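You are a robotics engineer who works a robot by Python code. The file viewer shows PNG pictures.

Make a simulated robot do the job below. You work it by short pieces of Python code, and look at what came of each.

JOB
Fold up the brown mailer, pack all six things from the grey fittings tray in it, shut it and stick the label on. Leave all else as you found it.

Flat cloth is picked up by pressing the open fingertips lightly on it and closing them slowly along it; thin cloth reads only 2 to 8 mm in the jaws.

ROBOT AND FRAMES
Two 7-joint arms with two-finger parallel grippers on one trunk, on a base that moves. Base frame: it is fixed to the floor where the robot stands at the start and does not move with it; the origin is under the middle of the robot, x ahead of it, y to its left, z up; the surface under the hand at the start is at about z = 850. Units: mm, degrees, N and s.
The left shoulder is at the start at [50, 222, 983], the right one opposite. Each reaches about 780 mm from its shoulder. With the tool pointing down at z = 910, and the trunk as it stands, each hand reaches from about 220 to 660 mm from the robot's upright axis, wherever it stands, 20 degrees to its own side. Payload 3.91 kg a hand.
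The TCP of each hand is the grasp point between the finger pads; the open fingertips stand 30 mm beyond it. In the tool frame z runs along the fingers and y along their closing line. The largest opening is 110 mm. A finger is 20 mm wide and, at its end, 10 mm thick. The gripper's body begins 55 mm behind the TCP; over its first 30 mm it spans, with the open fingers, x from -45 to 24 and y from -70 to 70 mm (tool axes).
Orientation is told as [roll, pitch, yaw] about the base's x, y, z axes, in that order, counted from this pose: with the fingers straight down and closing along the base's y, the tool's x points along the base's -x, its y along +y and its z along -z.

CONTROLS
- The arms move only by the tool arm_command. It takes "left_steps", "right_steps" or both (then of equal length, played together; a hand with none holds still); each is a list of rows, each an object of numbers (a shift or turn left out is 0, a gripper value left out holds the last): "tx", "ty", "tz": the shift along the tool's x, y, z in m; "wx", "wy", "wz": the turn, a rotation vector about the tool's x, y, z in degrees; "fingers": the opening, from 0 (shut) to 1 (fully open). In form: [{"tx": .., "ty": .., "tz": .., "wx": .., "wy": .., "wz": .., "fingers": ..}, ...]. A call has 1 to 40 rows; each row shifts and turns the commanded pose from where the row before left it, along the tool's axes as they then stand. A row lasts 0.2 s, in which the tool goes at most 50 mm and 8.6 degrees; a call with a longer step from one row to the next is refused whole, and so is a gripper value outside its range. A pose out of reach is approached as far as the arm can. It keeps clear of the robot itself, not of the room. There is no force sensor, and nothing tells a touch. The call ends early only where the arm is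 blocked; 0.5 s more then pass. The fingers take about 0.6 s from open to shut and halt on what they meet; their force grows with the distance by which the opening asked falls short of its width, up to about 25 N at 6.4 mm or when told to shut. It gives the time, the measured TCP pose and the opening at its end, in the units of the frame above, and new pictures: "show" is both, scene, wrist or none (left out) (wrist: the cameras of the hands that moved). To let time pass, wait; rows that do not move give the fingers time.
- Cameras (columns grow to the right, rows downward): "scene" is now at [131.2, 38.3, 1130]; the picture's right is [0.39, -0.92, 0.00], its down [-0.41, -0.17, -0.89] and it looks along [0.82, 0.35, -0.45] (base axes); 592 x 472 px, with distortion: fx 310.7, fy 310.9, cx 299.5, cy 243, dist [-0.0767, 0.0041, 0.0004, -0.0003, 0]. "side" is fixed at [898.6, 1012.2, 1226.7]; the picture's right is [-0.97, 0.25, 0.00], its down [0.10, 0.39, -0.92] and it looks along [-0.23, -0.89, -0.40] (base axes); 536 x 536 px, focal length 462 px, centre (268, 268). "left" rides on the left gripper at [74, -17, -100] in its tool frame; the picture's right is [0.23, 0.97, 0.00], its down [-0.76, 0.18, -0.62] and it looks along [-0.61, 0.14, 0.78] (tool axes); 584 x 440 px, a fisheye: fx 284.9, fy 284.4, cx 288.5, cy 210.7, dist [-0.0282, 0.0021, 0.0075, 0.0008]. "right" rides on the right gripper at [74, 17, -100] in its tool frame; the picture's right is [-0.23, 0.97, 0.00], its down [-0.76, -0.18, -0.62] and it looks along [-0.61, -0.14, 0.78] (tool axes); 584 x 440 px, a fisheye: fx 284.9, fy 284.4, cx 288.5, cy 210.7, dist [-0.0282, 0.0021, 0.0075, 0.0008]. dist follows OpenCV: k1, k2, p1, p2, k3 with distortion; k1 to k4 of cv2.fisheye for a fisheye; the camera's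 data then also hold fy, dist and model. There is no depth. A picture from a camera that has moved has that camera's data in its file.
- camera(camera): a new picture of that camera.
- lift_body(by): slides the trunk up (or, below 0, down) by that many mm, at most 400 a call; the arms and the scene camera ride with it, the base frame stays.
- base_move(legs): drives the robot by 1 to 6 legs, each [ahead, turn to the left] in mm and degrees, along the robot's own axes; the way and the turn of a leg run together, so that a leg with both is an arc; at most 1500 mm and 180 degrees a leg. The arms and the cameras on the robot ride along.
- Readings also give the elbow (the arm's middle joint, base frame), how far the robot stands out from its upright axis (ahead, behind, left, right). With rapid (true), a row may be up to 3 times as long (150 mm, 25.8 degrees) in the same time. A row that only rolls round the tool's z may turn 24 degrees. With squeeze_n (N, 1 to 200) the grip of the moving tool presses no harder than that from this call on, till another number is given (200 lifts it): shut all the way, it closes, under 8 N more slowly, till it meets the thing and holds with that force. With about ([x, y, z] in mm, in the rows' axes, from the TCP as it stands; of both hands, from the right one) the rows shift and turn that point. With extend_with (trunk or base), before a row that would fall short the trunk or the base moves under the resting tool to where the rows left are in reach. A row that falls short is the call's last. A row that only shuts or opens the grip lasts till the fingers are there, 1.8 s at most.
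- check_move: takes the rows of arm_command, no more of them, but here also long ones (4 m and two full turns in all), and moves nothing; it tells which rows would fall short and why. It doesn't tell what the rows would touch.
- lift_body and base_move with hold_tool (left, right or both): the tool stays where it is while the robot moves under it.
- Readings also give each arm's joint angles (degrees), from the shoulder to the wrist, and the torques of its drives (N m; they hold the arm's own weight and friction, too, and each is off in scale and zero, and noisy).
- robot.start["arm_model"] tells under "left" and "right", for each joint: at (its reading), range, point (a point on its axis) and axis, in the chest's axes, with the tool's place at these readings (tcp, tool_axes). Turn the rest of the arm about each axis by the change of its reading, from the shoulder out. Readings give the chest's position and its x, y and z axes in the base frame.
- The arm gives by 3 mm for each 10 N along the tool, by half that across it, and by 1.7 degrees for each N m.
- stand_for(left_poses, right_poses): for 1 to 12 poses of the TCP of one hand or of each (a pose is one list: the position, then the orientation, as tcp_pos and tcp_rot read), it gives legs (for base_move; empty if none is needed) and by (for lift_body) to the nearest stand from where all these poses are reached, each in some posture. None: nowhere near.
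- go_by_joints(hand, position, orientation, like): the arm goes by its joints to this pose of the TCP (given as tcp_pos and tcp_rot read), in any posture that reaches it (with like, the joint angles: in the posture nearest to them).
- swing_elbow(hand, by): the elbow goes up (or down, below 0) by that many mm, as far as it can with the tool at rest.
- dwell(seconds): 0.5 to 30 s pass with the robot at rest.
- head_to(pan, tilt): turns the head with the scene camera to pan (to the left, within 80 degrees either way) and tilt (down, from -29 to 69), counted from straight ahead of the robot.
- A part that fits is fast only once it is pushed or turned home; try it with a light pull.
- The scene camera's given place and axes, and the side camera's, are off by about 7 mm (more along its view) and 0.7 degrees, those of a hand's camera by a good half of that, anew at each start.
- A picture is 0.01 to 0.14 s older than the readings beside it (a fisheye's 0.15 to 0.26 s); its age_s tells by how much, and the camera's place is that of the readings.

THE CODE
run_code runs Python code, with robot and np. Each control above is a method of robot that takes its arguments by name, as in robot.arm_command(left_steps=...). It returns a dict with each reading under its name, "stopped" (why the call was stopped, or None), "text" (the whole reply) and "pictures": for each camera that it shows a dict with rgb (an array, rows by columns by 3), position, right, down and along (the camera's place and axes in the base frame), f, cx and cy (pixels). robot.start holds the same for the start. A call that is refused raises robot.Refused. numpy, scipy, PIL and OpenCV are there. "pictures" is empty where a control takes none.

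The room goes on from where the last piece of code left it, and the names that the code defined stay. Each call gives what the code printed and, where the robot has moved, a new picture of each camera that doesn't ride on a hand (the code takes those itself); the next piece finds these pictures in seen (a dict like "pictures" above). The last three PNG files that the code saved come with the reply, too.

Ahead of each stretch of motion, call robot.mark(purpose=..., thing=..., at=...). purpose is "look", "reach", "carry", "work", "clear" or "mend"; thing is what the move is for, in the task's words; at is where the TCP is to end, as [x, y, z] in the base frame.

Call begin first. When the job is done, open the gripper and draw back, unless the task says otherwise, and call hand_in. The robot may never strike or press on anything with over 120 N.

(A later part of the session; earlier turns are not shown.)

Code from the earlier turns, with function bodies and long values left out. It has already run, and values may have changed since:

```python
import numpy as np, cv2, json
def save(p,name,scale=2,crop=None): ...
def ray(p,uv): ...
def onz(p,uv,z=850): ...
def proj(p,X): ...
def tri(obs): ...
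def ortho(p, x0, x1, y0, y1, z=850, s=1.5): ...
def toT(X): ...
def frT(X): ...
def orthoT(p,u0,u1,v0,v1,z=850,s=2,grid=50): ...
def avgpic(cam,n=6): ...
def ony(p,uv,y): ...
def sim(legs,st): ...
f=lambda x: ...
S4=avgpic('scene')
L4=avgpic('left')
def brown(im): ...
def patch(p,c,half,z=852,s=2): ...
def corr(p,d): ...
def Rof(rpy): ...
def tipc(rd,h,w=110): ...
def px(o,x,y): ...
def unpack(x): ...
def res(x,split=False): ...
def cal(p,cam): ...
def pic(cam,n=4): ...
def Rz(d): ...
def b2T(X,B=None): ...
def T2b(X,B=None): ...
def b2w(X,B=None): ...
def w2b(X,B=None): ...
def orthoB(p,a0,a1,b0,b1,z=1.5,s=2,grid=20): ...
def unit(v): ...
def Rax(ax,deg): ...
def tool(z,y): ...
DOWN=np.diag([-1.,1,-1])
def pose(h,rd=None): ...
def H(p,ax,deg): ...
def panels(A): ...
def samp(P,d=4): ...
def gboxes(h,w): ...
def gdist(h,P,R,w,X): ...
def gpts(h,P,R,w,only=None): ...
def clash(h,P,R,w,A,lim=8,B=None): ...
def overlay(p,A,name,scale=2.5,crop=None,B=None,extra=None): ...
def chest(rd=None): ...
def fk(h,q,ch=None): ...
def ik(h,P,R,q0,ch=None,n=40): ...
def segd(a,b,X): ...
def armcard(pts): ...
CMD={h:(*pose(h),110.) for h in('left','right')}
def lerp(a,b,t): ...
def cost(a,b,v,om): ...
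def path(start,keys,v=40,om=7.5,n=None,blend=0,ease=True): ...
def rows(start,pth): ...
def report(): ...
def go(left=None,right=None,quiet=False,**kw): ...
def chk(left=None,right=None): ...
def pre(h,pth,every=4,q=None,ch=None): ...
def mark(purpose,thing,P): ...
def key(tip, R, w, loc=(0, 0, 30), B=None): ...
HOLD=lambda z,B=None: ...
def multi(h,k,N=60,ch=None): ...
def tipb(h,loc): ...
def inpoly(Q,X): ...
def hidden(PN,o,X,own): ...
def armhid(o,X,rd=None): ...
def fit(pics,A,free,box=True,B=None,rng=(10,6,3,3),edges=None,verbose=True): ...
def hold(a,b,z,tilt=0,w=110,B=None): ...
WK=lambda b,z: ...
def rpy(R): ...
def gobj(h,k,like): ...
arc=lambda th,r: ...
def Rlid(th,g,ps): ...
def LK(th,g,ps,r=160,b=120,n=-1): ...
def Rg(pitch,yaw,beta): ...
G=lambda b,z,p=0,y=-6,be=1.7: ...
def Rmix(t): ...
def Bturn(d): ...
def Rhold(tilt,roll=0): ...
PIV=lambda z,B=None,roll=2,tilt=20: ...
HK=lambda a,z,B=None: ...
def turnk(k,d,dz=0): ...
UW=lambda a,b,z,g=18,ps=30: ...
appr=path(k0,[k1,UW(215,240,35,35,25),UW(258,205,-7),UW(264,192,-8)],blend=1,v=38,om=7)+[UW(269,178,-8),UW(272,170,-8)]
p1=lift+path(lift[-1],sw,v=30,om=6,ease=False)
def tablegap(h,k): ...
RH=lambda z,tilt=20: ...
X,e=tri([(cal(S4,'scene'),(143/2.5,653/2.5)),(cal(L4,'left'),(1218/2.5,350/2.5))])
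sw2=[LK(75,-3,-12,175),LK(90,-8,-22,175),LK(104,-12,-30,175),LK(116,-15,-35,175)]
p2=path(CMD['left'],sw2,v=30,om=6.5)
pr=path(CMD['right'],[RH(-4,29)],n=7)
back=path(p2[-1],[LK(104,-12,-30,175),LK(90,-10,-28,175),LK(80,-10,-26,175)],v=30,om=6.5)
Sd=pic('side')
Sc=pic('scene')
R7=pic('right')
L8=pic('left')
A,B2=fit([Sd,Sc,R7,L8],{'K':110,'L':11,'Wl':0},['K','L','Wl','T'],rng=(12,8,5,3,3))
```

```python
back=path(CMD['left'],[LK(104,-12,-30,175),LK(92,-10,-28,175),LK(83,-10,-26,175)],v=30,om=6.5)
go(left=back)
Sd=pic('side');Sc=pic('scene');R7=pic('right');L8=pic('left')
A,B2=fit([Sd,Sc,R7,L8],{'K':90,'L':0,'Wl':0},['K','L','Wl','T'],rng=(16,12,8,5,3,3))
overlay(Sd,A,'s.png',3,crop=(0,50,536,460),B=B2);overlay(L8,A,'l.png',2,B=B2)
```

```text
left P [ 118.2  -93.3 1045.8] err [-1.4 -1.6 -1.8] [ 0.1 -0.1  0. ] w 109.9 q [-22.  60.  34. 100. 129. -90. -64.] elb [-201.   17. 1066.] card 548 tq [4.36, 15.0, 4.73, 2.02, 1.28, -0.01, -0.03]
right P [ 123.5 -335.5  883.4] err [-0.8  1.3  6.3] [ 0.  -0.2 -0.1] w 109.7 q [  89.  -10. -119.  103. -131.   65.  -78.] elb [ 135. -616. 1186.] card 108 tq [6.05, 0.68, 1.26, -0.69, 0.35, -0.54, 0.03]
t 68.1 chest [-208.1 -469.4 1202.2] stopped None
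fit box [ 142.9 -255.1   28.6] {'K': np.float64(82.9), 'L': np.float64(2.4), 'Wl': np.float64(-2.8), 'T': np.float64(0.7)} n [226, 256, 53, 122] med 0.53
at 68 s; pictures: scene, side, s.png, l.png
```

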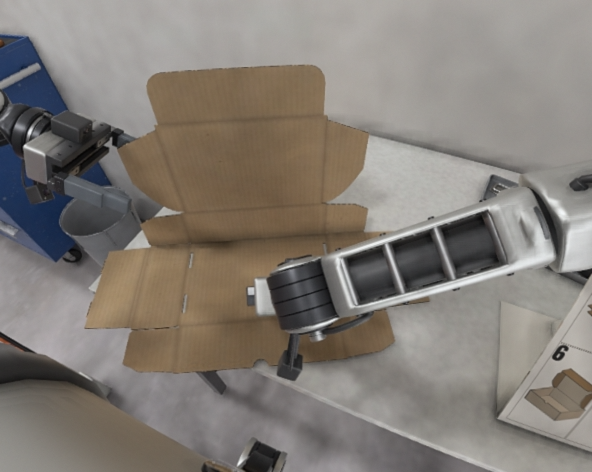

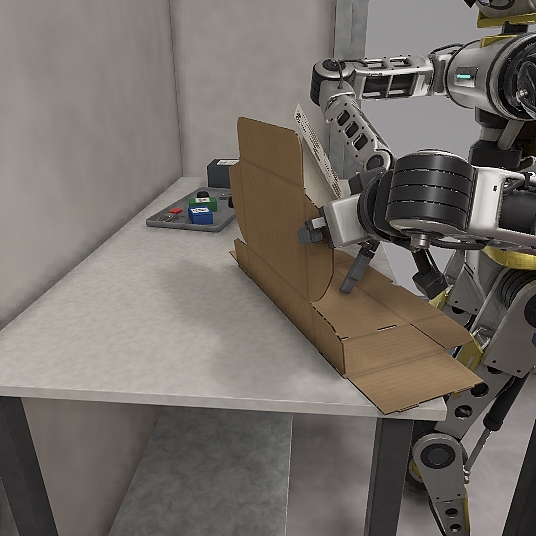

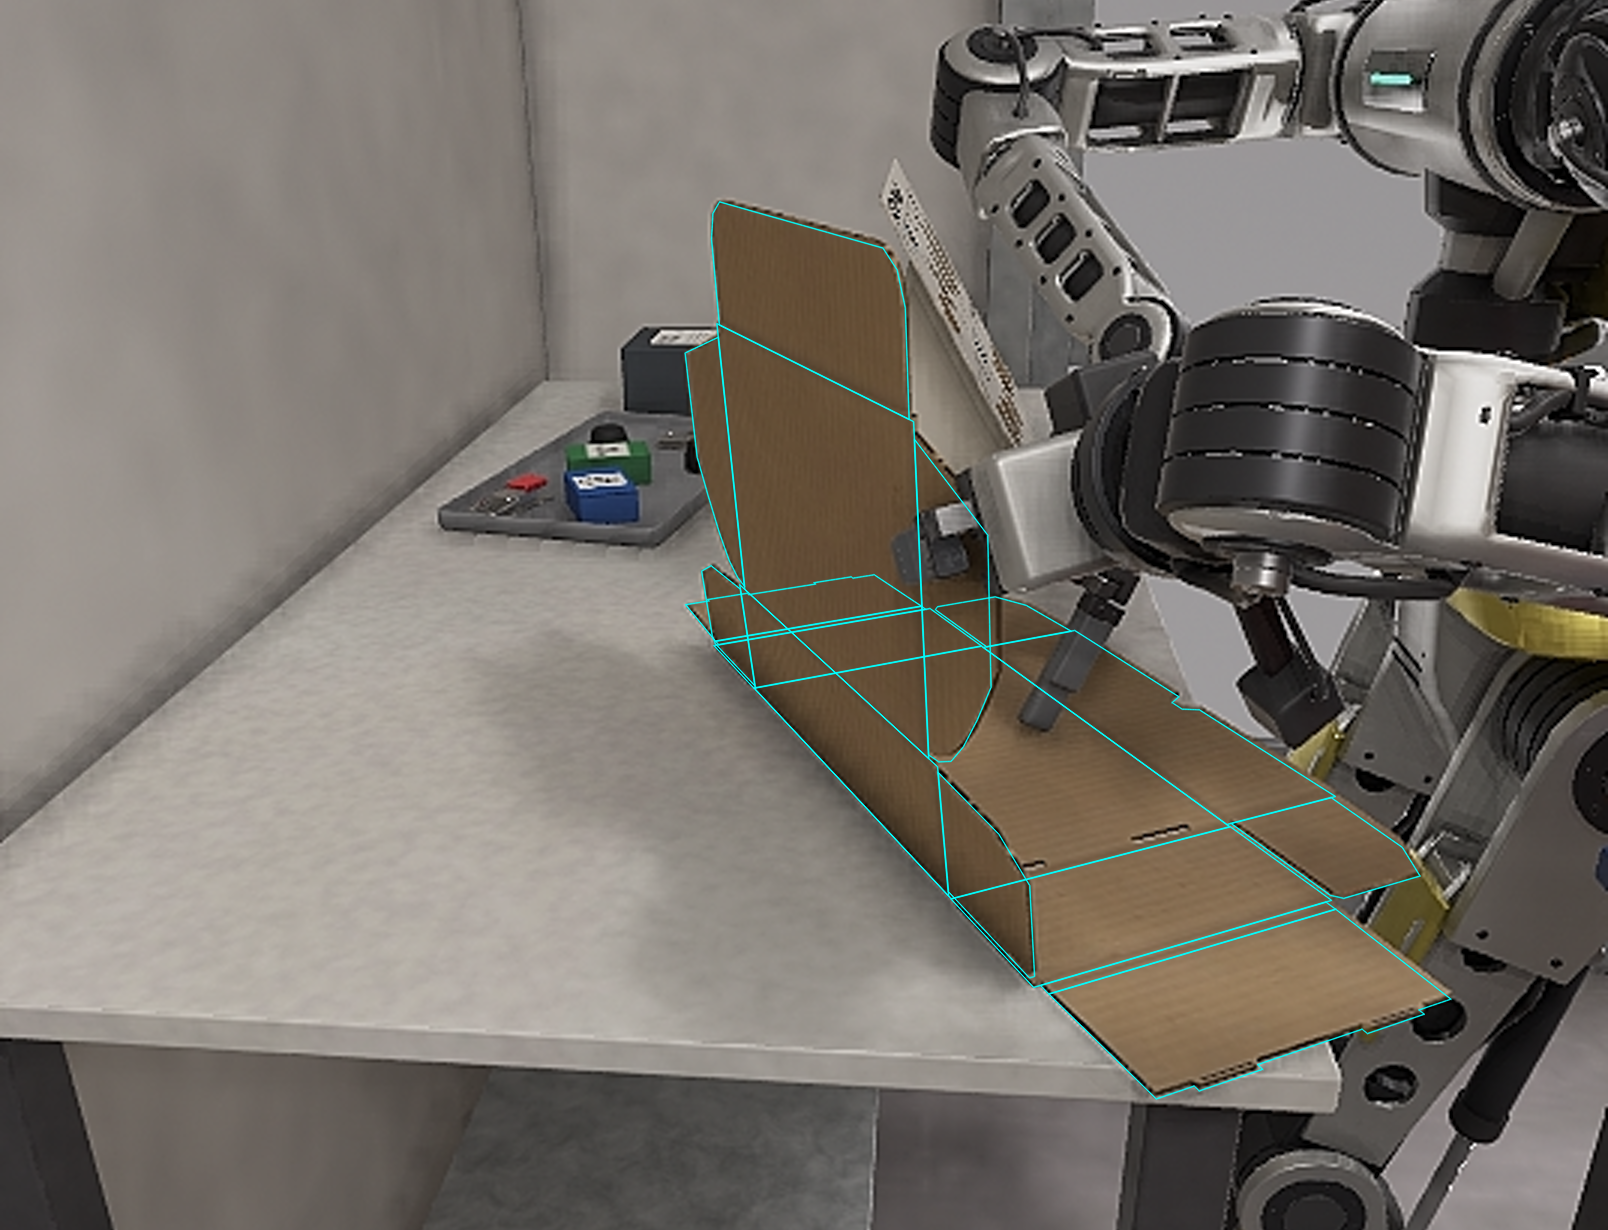

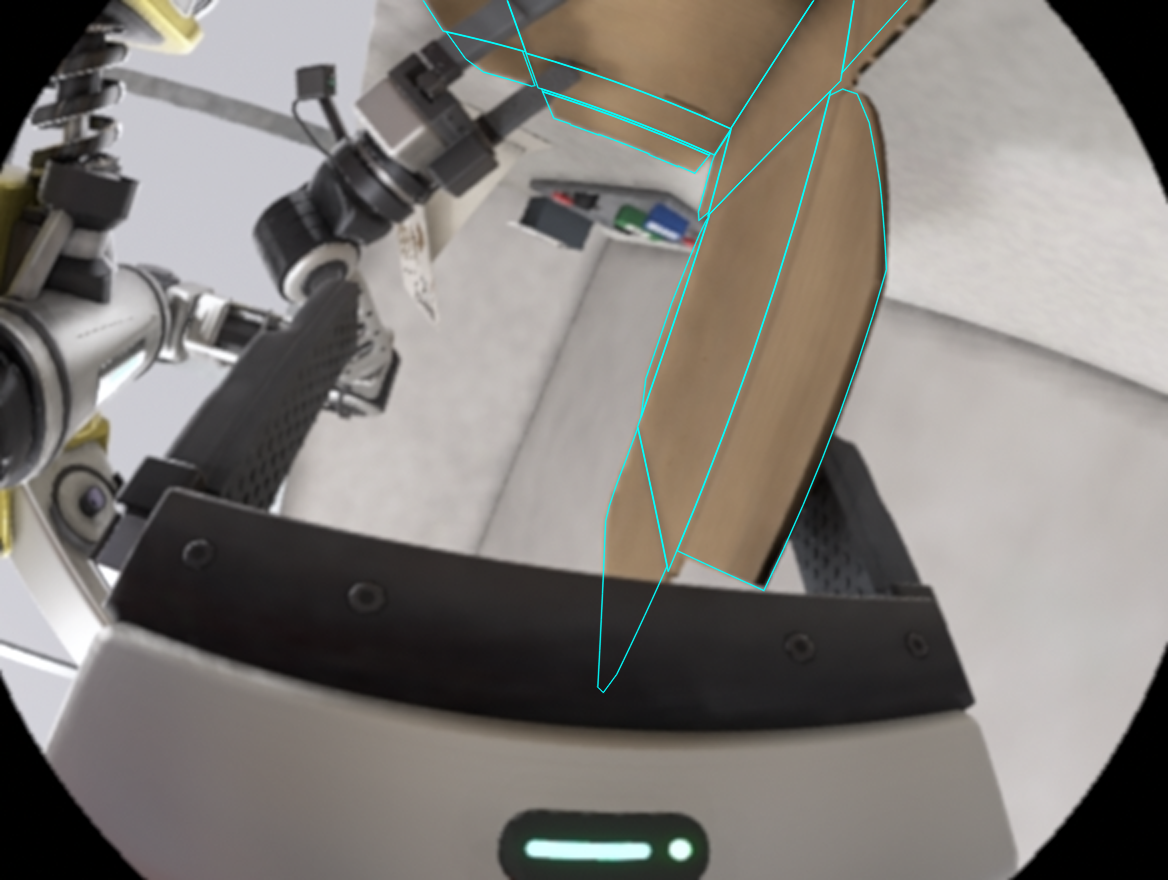

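```python
back=path(CMD['left'],[LK(72,-6,-16,175),LK(58,-3,-6,175)],v=30,om=6.5)
go(left=back)
Sd=pic('side');Sc=pic('scene');R7=pic('right');L8=pic('left')
A,B2=fit([Sd,Sc,R7,L8],{'K':68,'L':0,'Wl':0},['K','L','Wl','T'],rng=(20,12,8,5,3,3))
overlay(Sd,A,'s.png',3,crop=(0,50,536,460),B=B2);overlay(L8,A,'l.png',2,B=B2)
```

```text
left P [ 186.9  -58.4 1031.2] err [0.6 0.4 1.1] [ 0.1 -0.1 -0. ] w 109.9 q [ -3.  57.  14.  78. 142. -86. -56.] elb [-154.    8. 1046.] card 550 tq [6.09, 17.19, 5.34, 3.09, 1.42, 0.05, 0.03]
right P [ 123.5 -335.5  883.3] err [-0.8  1.3  6.2] [ 0.  -0.2 -0.1] w 109.7 q [  88.  -10. -119.  103. -131.   65.  -78.] elb [ 137. -616. 1188.] card 109 tq [6.3, 0.68, 1.37, -0.29, 0.42, -0.53, 0.05]
t 70.5 chest [-208. -467. 1204.] stopped None
fit box [ 143.  -255.3   28.3] {'K': np.float64(56.7), 'L': np.float64(2.8), 'Wl': np.float64(22.3), 'T': np.float64(2.7)} n [155, 250, 48, 75] med 0.29
at 70 s; pictures: scene, side, s.png, l.png
```

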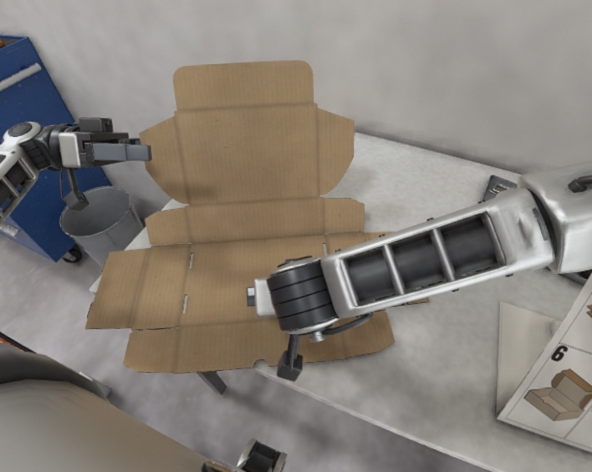

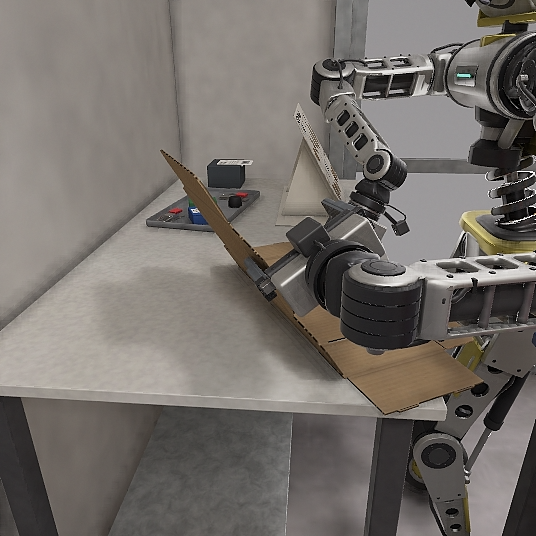

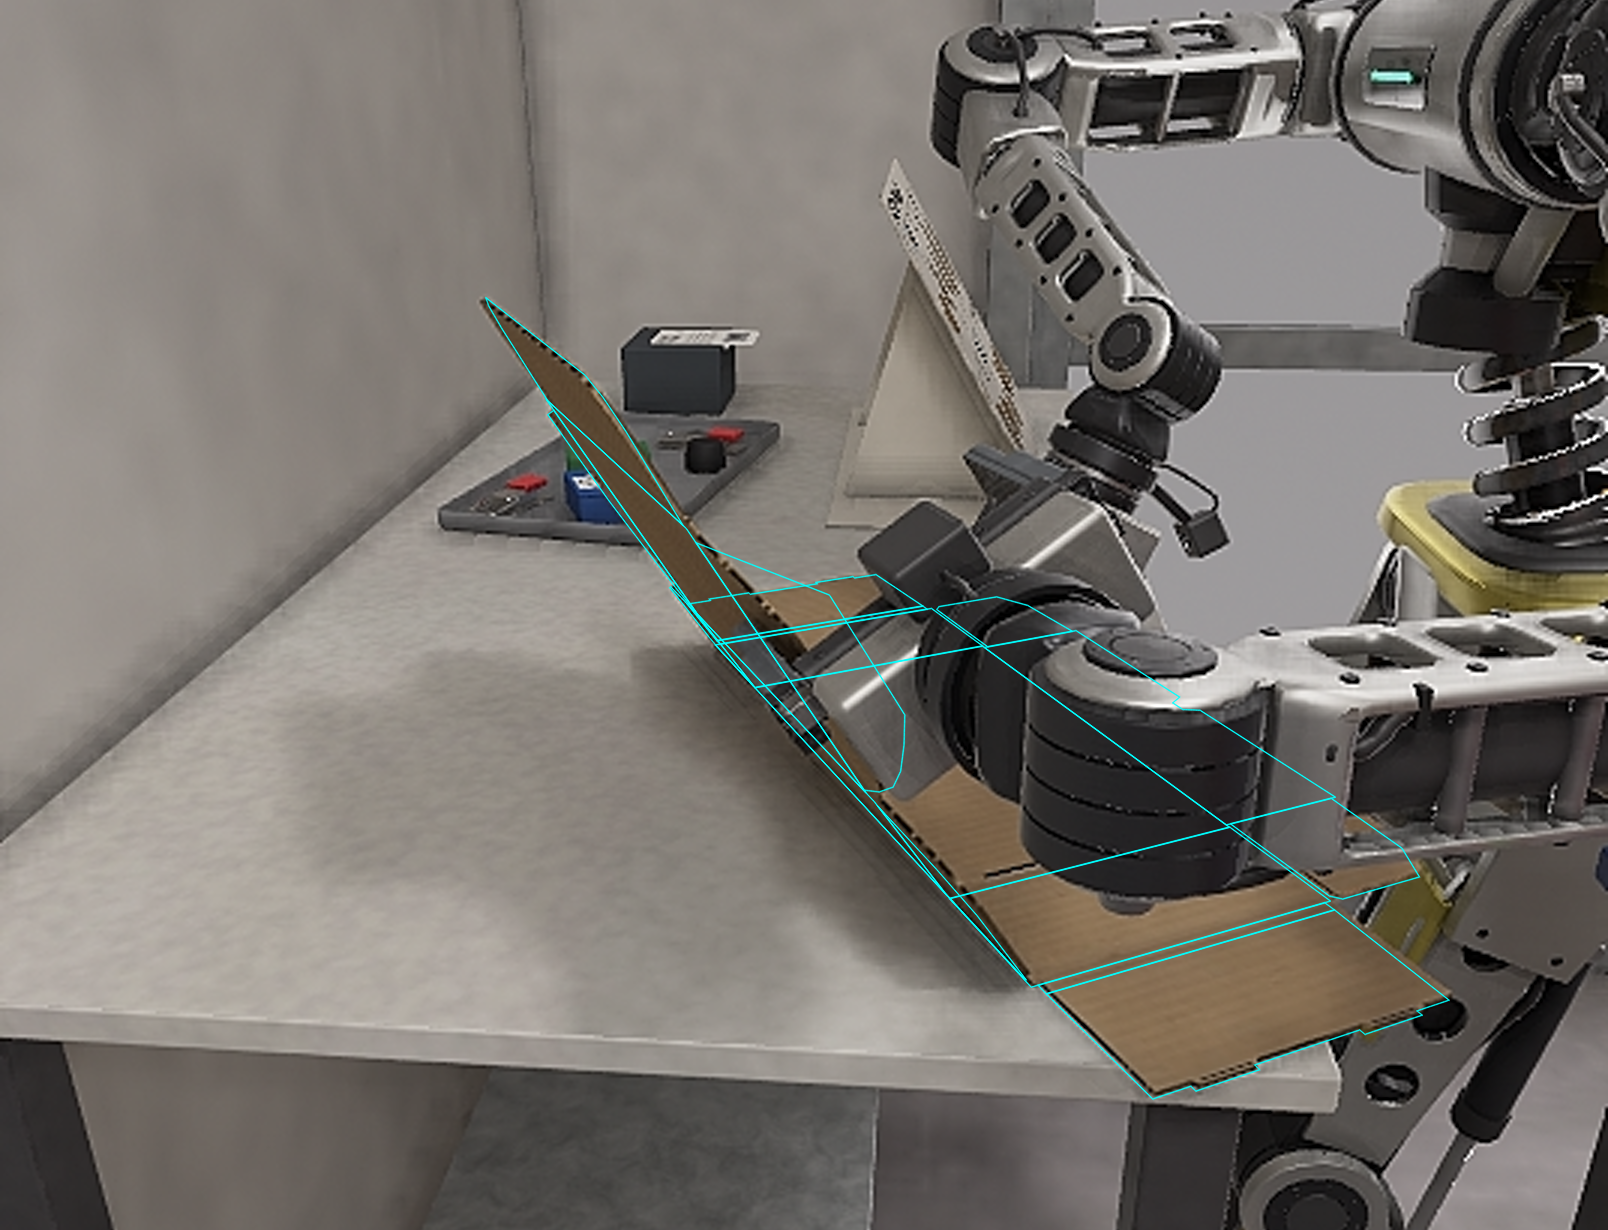

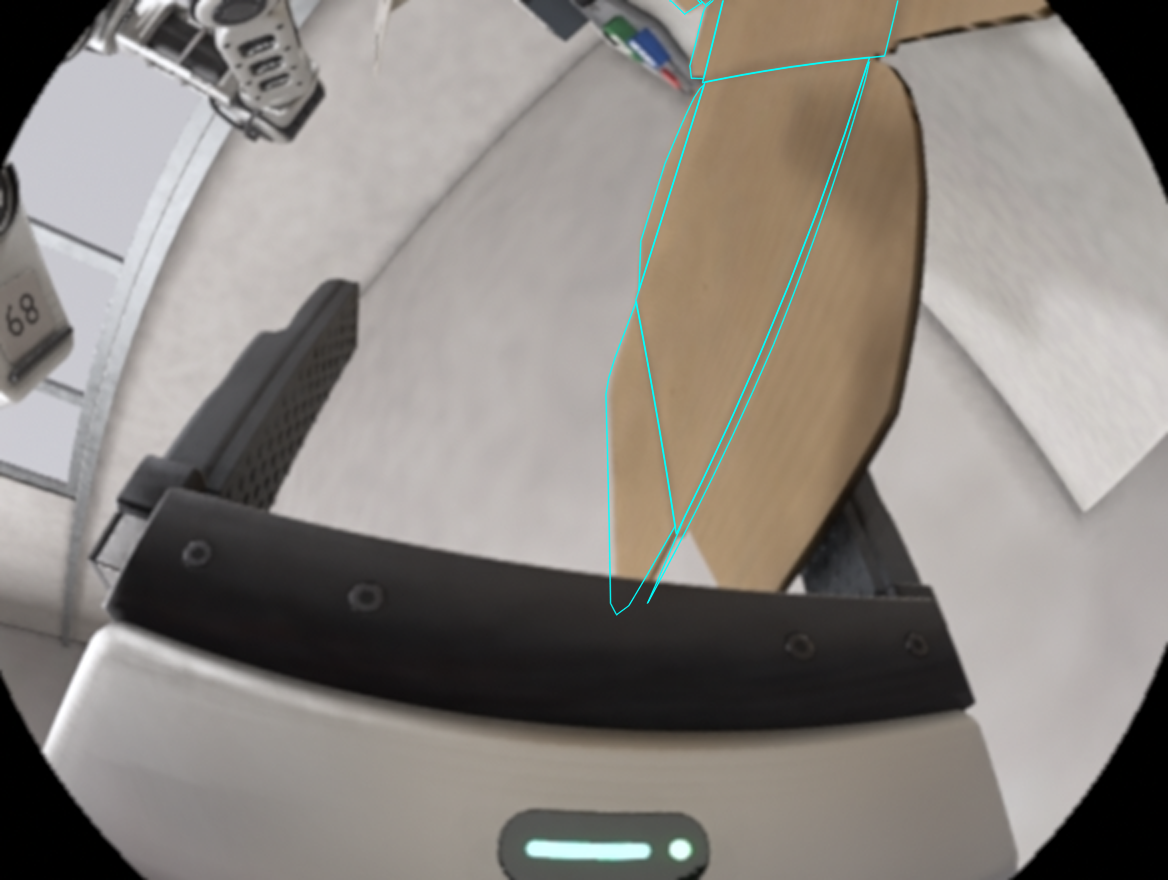

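```python
BOX=[142.9,-255.3,28.3]
back=path(CMD['left'],[LK(44,0,8,175),LK(30,3,20,175,125)],v=30,om=6.5)
go(left=back)
Sd=pic('side');Sc=pic('scene');R7=pic('right');L8=pic('left')
A,B2=fit([Sd,Sc,R7,L8],{'K':32,'L':0,'Wl':0},['K','L','T'],rng=(20,12,8,5,3,3))
overlay(Sd,A,'s.png',3,crop=(0,50,536,460),B=B2);overlay(L8,A,'l.png',2,B=B2)
```

```text
left P [247.4 -29.3 981.1] err [ 1.4 -0.4 -0.8] [0.1 0.2 0. ] w 109.9 q [  0.  44.  15.  70. 141. -69. -36.] elb [-142.  -36.  989.] card 550 tq [6.8, 15.32, 3.87, 3.57, 1.28, -0.14, 0.01]
right P [ 123.6 -335.5  883.3] err [-0.7  1.4  6.2] [ 0.  -0.2 -0.1] w 109.7 q [  88.  -10. -119.  103. -131.   65.  -78.] elb [ 137. -616. 1188.] card 109 tq [6.59, 0.86, 1.32, -0.39, 0.45, -0.51, 0.06]
t 72.7 chest [-208.1 -467.1 1203.6] stopped None
fit box [ 142.7 -254.9   28.3] {'K': np.float64(39.4), 'L': np.float64(4.7), 'T': np.float64(-2.5)} n [177, 248, 49, 90] med 0.48
at 73 s; pictures: scene, side, s.png, l.png
```

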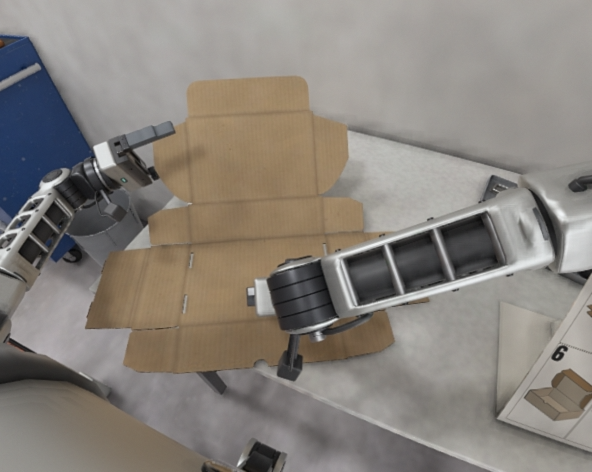

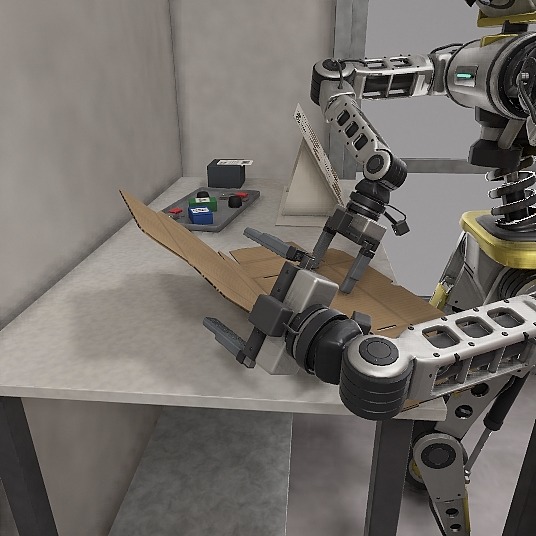

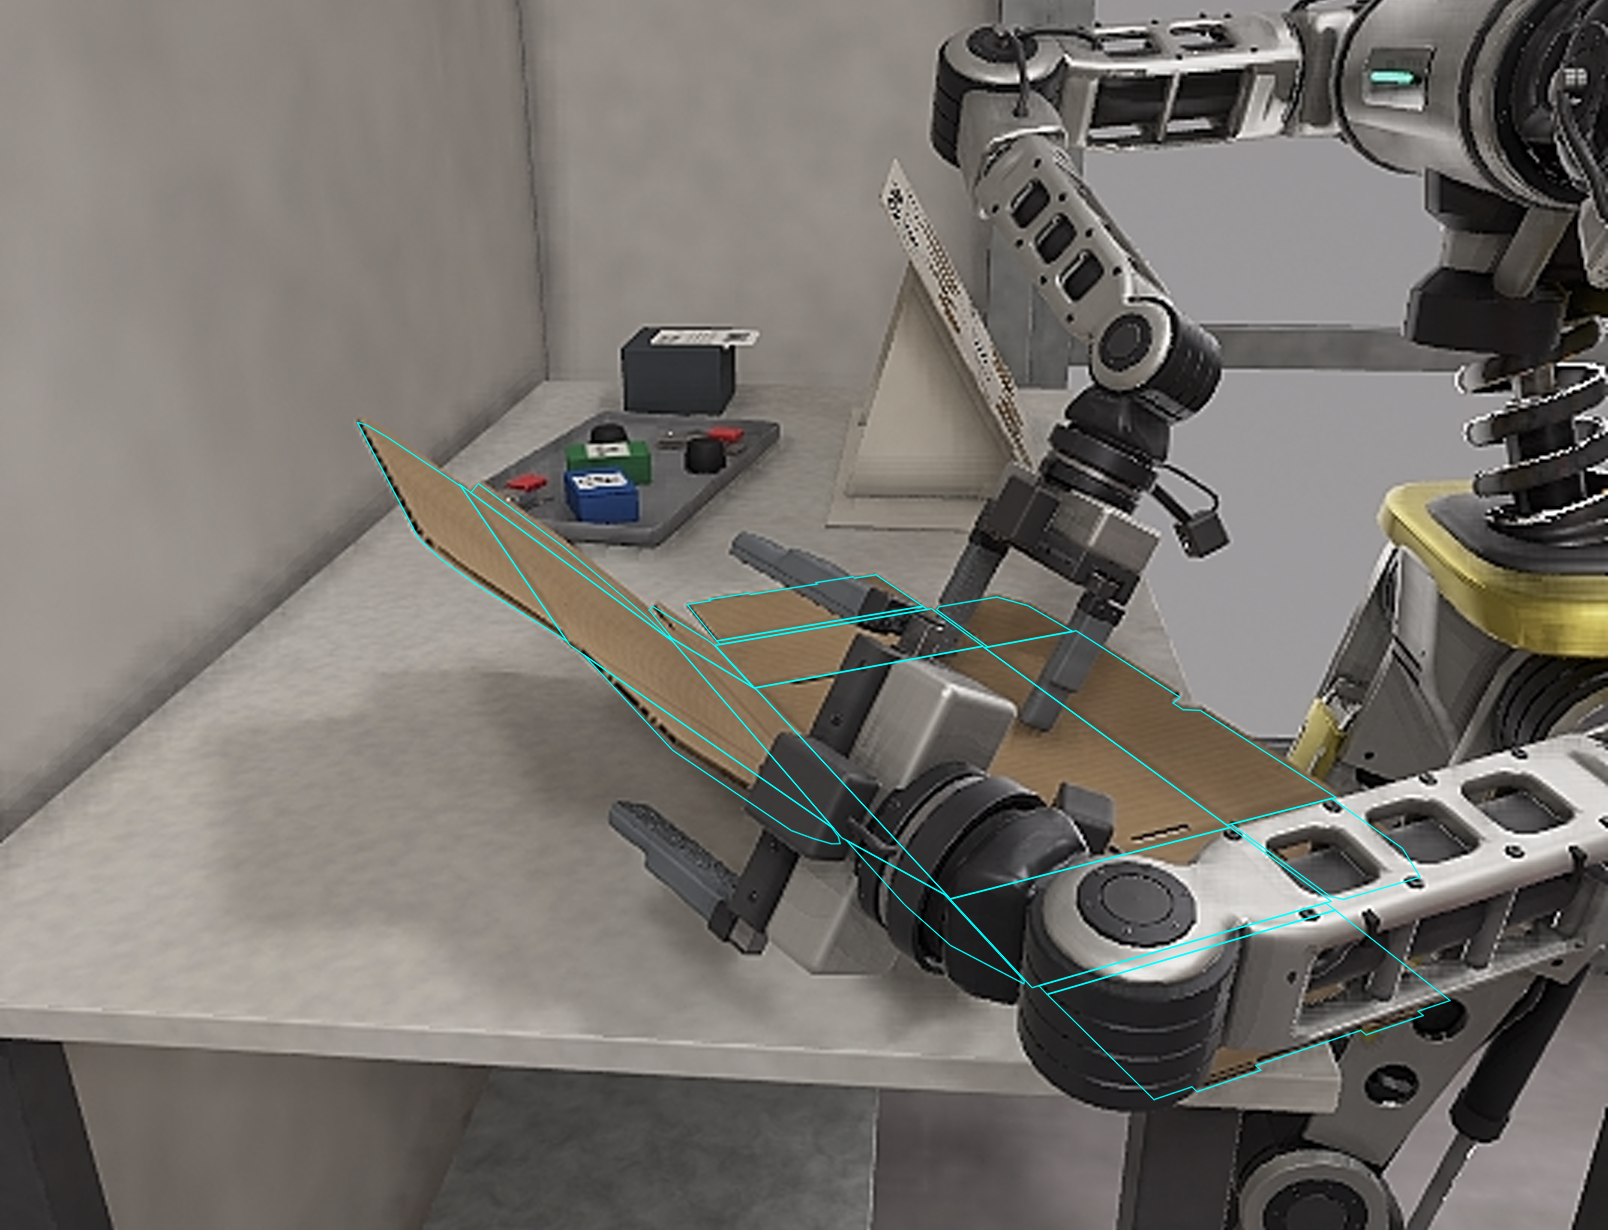

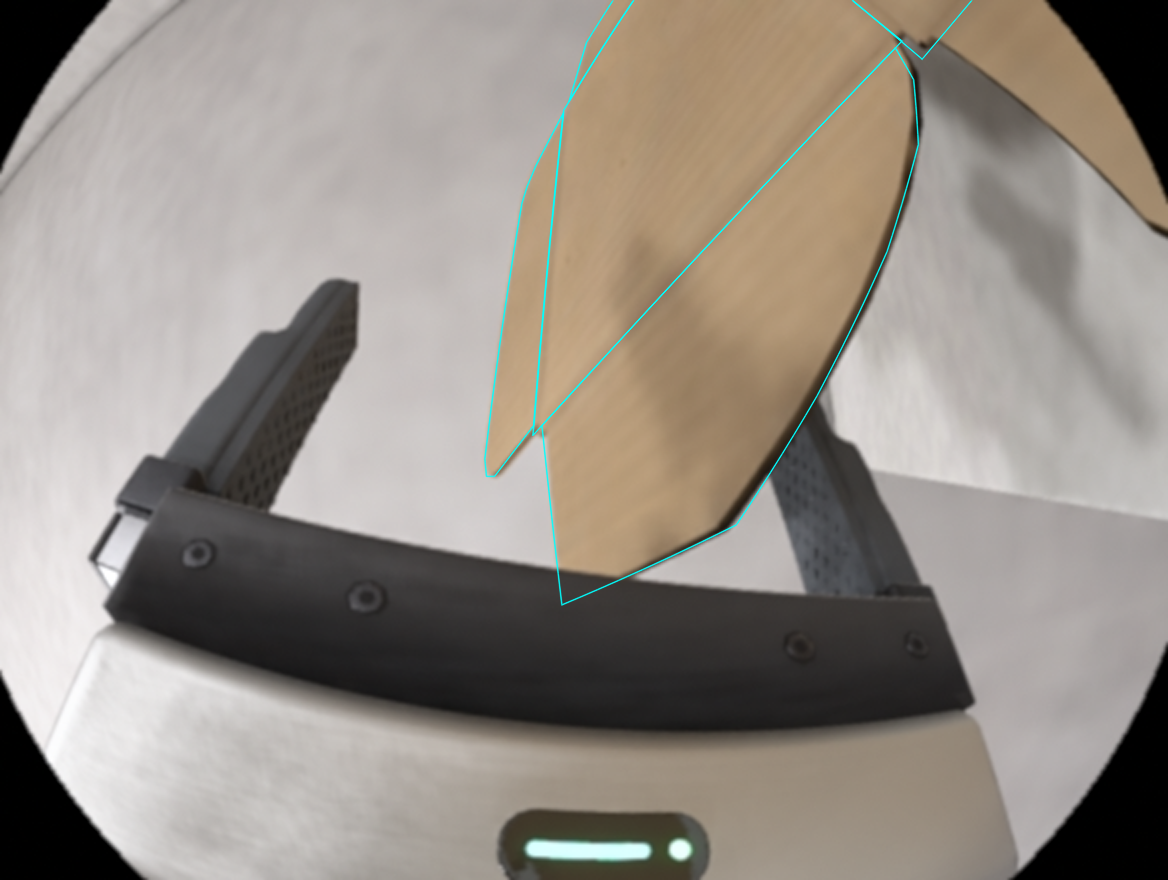

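```python
A,_=fit([Sd,Sc,R7,L8],{'K':39.5,'L':4,'Wl':0},['K','L'],box=False,rng=(4,3,3))
Wp=panels(A)['L']; er=unit(Wp[2]-Wp[1]); thl=np.degrees(np.arctan2(er[2],er[0])); print(thl)
pp=Wp[1]+er*92; pp[1]=152
PW=lambda w,B=None:key(pp,Rlid(thl,0,18),w,(0,0,0),B)
BN=[64,-308,0.]
def Bmix(t): return [BOX[i]+(BN[i]-BOX[i])*t for i in range(3)]
pl1=path(CMD['left'],[PW(100)],n=2)+[PW(60),PW(20),PW(0),PW(0),PW(0)]
kr=CMD['right']; hov=lambda z:key((20,-55,z),Rhold(8),110,(10,0,30),BN)
pr1=path(kr,[(kr[0]+[0,0,25],kr[1],110),hov(35)],n=7)
ts=[.04,.14,.28,.42,.56,.7,.84,.95,1]
pl2=[PW(0,Bmix(t)) for t in ts]
print([clash('right',*hov(35),A,20,B=Bmix(t)) for t in(0,.3,.6,1)])
print(clash('left',*PW(60),A,15))
pre('left',pl1+pl2);pre('right',pr1)
print(chk(left=pl1+pl2,right=pr1))
```

```text
fit box [ 142.9 -255.3   28.3] {'K': np.float64(44.3), 'L': np.float64(-2.5)} n [177, 248, 48, 79] med 0.5
41.81201881827377
[[], [], [], []]
['Kl/cam:-1']
0 [248. -27. 973.] q [  5.  41.  16.  64. 139. -76. -43.] e 0.1 elb [-126.  -44.  985.] card 550
4 [250. -25. 963.] q [ 11.  37.  19.  56. 133. -85. -49.] e 0.0 elb [-101.  -57.  979.] card 550
8 [254. -41. 963.] q [ 14.  36.  19.  54. 130. -89. -48.] e 0.0 elb [-87. -64. 978.] card 550
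12 [ 266. -112.  963.] q [ 22.  34.   7.  51. 129. -96. -48.] e 0.0 elb [-52. -75. 984.] card 550
15 [ 267. -156.  963.] q [ 26.  32.  -1.  51. 130. -98. -48.] e 0.0 elb [-38. -83. 986.] card 548
0 [ 124. -337.  895.] q [  89.   -9. -117.  104. -130.   66.  -79.] e 0.0 elb [ 136. -622. 1189.] card 108
4 [ 100. -356.  912.] q [  85.   -6. -106.  102. -113.   78.  -74.] e 0.0 elb [ 136. -632. 1171.] card 93
6 [  90. -363.  916.] q [  83.   -6. -104.  101. -107.   81.  -70.] e 0.0 elb [ 136. -636. 1164.] card 89
every row is in reach
at 73 s; pictures: scene, side
```

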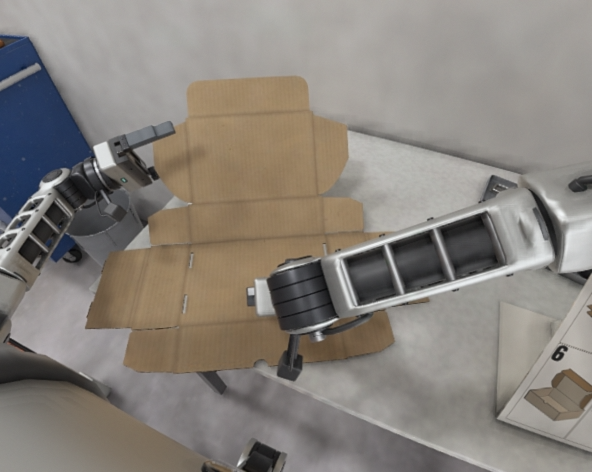

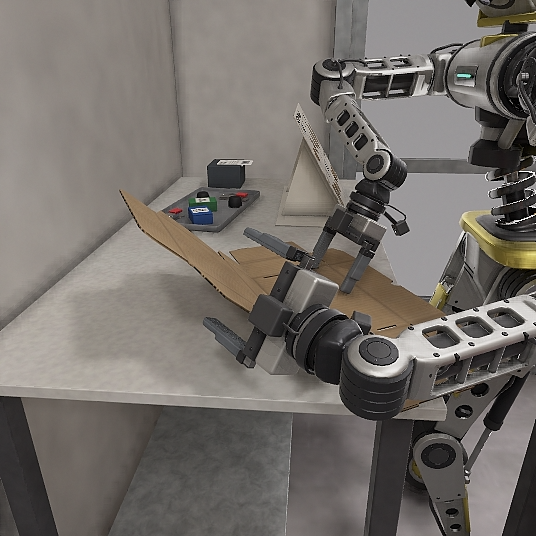

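```python
A={'K':42,'L':0.7}
Wp=panels(A)['L']; er=unit(Wp[2]-Wp[1]); thl=42.7
pp=Wp[1]+er*103; pp[1]=150
PW=lambda w,B=None:key(pp,Rlid(thl,0,2),w,(0,0,0),B)
pl1=path(CMD['left'],[PW(90)],n=4)+[PW(55),PW(20),PW(0),PW(0),PW(0)]
up=(kr[0]+[-8,0,34],kr[1],110.)
pr1=[kr]*5+path(kr,[up],n=3)
pl2=[PW(0,Bmix(t)) for t in ts]
print([clash('right',*up,A,20,B=Bmix(t)) for t in(0,.3,.6,1)])
print([clash('left',*k,A,15) for k in pl1[:6]],[tablegap('left',k) for k in pl1+pl2])
pre('left',pl1+pl2)
print(chk(left=pl1+pl2,right=pr1))
```

```text
[[], [], [], ['K/tip-:14']]
[[], [], [], [], [], ['L/tip+:10', 'Wl/tip+:10']] [49.6, 48.2, 42.5, 39.8, 39.8, 39.8, 39.8, 39.8, 39.8, 39.5, 39.2, 39.2, 38.7, 38.6, 38.1, 38.0, 38.0, 38.0]
0 [248. -28. 980.] q [  3.  44.  15.  67. 139. -73. -37.] e 0.0 elb [-133.  -34.  994.] card 550
4 [258. -23. 969.] q [ 24.  47.   1.  43. 132. -94. -52.] e 0.0 elb [ -63.  -26. 1026.] card 550
8 [258. -23. 969.] q [ 24.  46.   3.  43. 131. -95. -51.] e 0.0 elb [ -61.  -28. 1024.] card 550
12 [271. -74. 969.] q [  34.   43.  -10.   39.  131. -101.  -53.] e 0.1 elb [ -26.  -40. 1033.] card 550
16 [ 276. -150.  969.] q [  42.   39.  -27.   38.  136. -105.  -55.] e 0.1 elb [   6.  -59. 1040.] card 550
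17 [ 276. -158.  969.] q [  42.   39.  -29.   39.  137. -105.  -55.] e 0.1 elb [   8.  -61. 1041.] card 549
every row is in reach
at 73 s; pictures: scene, side
```

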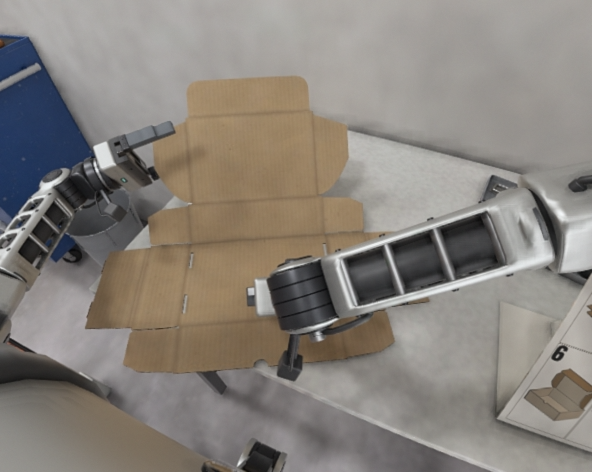

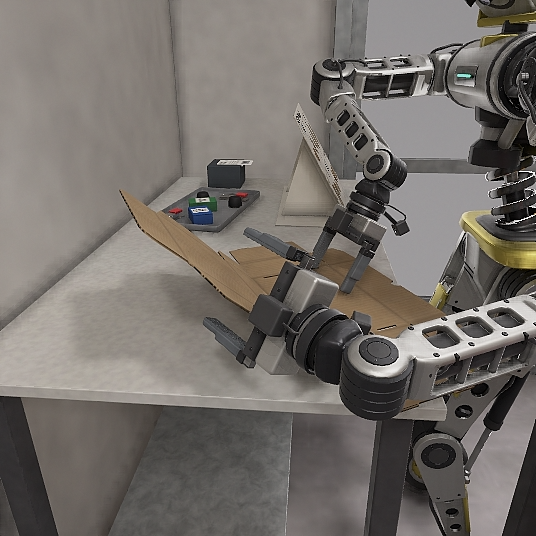

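```python
up=(kr[0]+[-8,0,48],kr[1],110.)
pr1=[kr]*5+path(kr,[up],n=4)
mark('carry','brown mailer',pl2[-1][0])
go(left=pl1+pl2,right=pr1)
Sd=pic('side');Sc=pic('scene');R7=pic('right');L8=pic('left')
A,B2=fit([Sd,Sc,R7],{'K':42,'L':1},['K','L'],B=BN,rng=(16,12,8,5,3,3))
overlay(Sd,A,'s.png',3,crop=(0,50,536,460),B=B2);overlay(Sc,A,'c.png',2,B=B2)
```

```text
left P [ 276.9 -159.   969. ] err [ 0.8 -1.  -0.5] [-0.2  0.1 -0.1] w 2.5 q [  40.   34.  -11.   39.  122. -109.  -51.] elb [  12.  -78. 1024.] card 546 tq [11.67, 9.29, 2.53, 3.7, 1.22, -0.11, -0.01]
right P [ 117.5 -335.2  925.8] err [1.3 1.7 0.7] [-0.   0.1 -0.1] w 110.0 q [  94.   -9. -114.  107. -126.   68.  -78.] elb [ 136. -619. 1213.] card 125 tq [10.42, 1.38, 5.95, 0.15, -0.38, -0.06, 0.08]
t 77.4 chest [-207.2 -467.  1203.4] stopped None
fit box [  67.4 -314.5    1.3] {'K': np.float64(43.9), 'L': np.float64(-1.4)} n [197, 248, 59] med 0.27
at 77 s; pictures: scene, side, s.png, c.png
```

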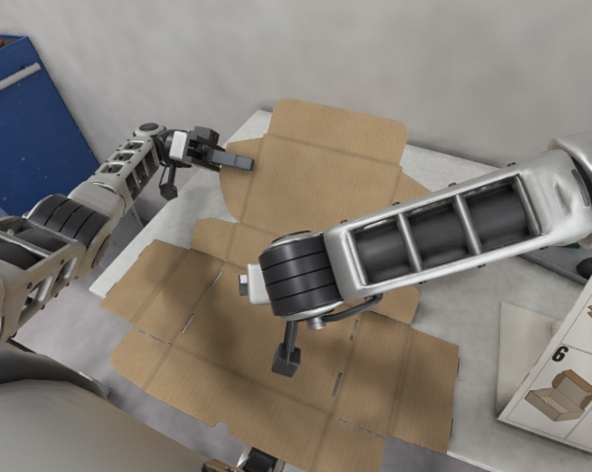

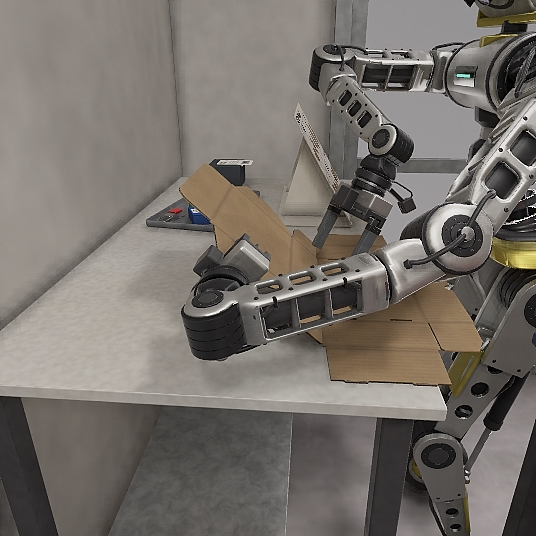

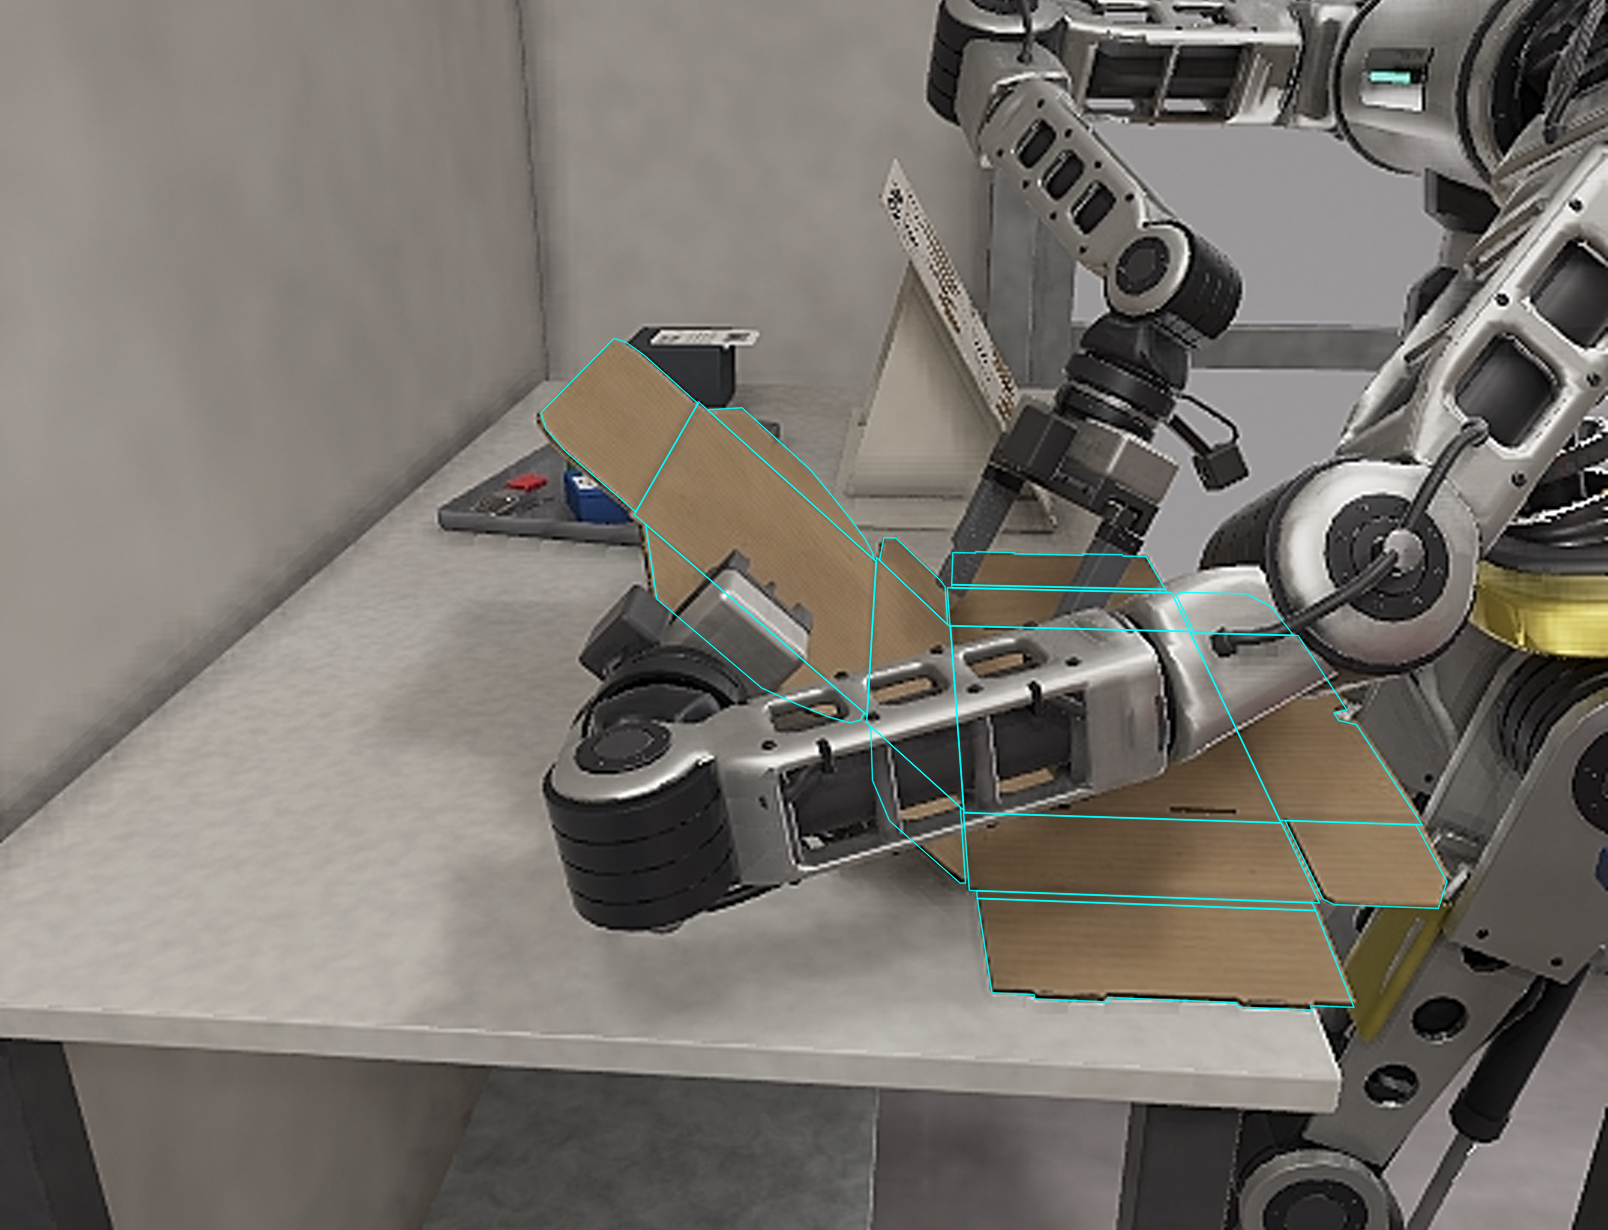

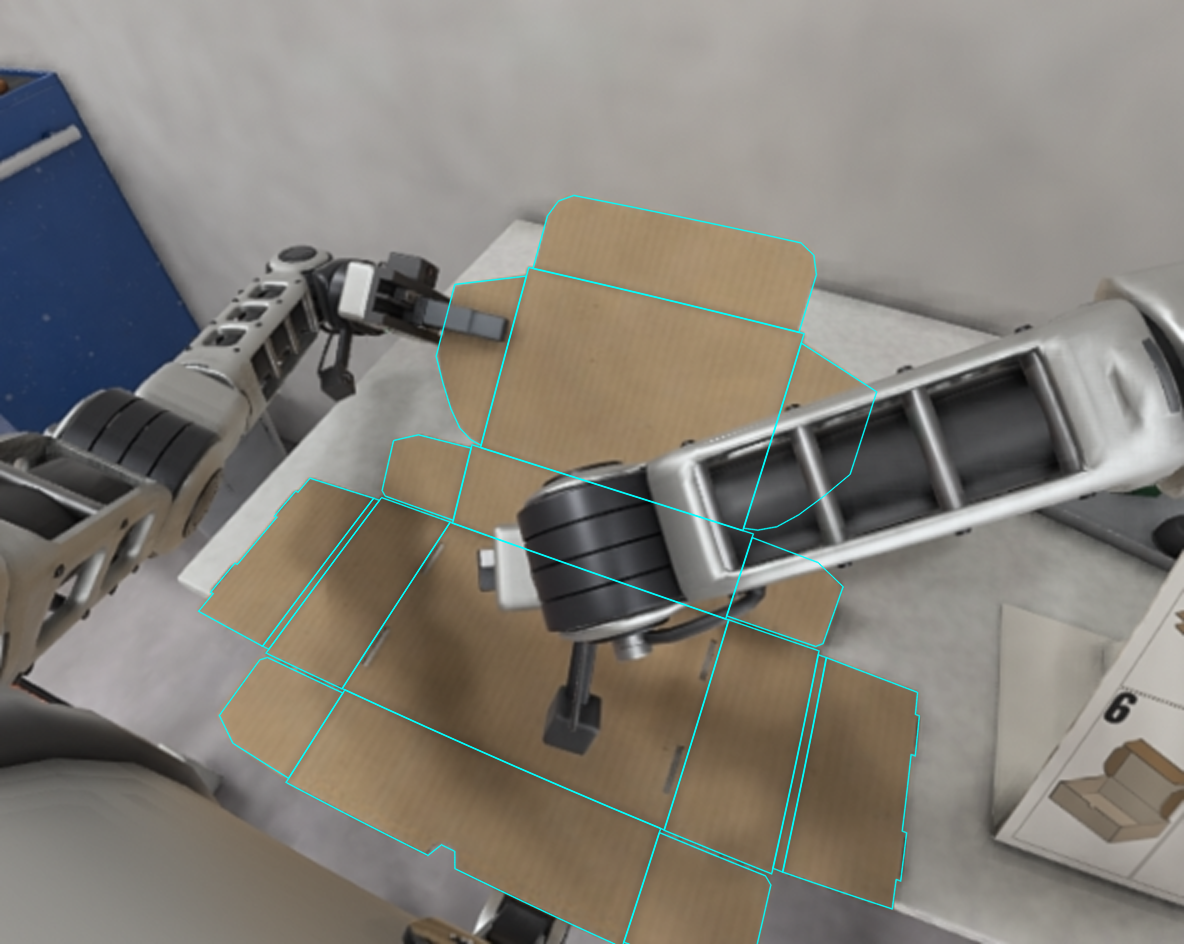

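```python
BOX=B2; BT=[61,-313,-0.4]
k=CMD['left']
def moveB(k,B0,B1):
    R=Rz(B1[2]-B0[2]); return (b2T(T2b(k[0],B0),B1),R@k[1],k[2])
k1=moveB(k,BOX,BT)
p=path(k,[k1],n=2)+[k1,(k1[0],k1[1],36.),(k1[0],k1[1],60.)]
k2=(k1[0]-k1[1][:,2]*75+[-25,0,10],k1[1],80.)
Rf=lambda be:Rax((0,1,0),-be)@Rz(-90)@DOWN
print(Rf(12)[:,2],Rf(12)[:,1])
k3=key((30,150,150),Rf(12),110,(0,-55,30),BT)
p+=path(p[-1],[k2,k3],blend=1,v=40,om=8)
print([clash('left',*kk,A,12,B=BT) for kk in p[5:]])
q=pre('left',p,3)
print(chk(left=p))
```

```text
[ 0.2  0.  -1. ] [1.  0.  0.2]
[[], [], [], ['Wl/tip+:7'], ['Wl/tip+:1'], ['Wl/tip+:1'], ['Wl/tip+:4'], ['Wl/tip+:11'], [], [], [], [], [], [], [], []]
0 [ 275. -160.  969.] q [  41.   37.  -23.   39.  131. -107.  -54.] e 0.2 elb [  10.  -67. 1034.] card 548
3 [ 274. -163.  969.] q [  43.   39.  -31.   39.  138. -105.  -56.] e 0.1 elb [  11.  -61. 1042.] card 549
6 [ 256. -107.  976.] q [  51.   44.  -51.   27.  152. -113.  -63.] e 1.3 elb [  18.  -44. 1073.] card 549
9 [ 226. -107.  991.] q [  48.   60.  -51.   57.  141. -100.  -66.] e 0.0 elb [ -35.    8. 1105.] card 549
12 [ 201. -121. 1006.] q [ 52.  71. -55.  82. 129. -89. -64.] e 0.0 elb [ -71.   34. 1145.] card 549
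15 [ 176. -138. 1020.] q [ 58.  78. -57. 104. 112. -83. -56.] e 0.0 elb [ -95.   45. 1172.] card 549
18 [ 152. -155. 1034.] q [ 63.  80. -58. 123.  92. -86. -45.] e 0.0 elb [-101.   47. 1183.] card 547
20 [ 140. -164. 1041.] q [ 66.  79. -59. 132.  83. -91. -40.] e 0.0 elb [ -94.   46. 1183.] card 516
every row is in reach
at 77 s; pictures: scene, side
```

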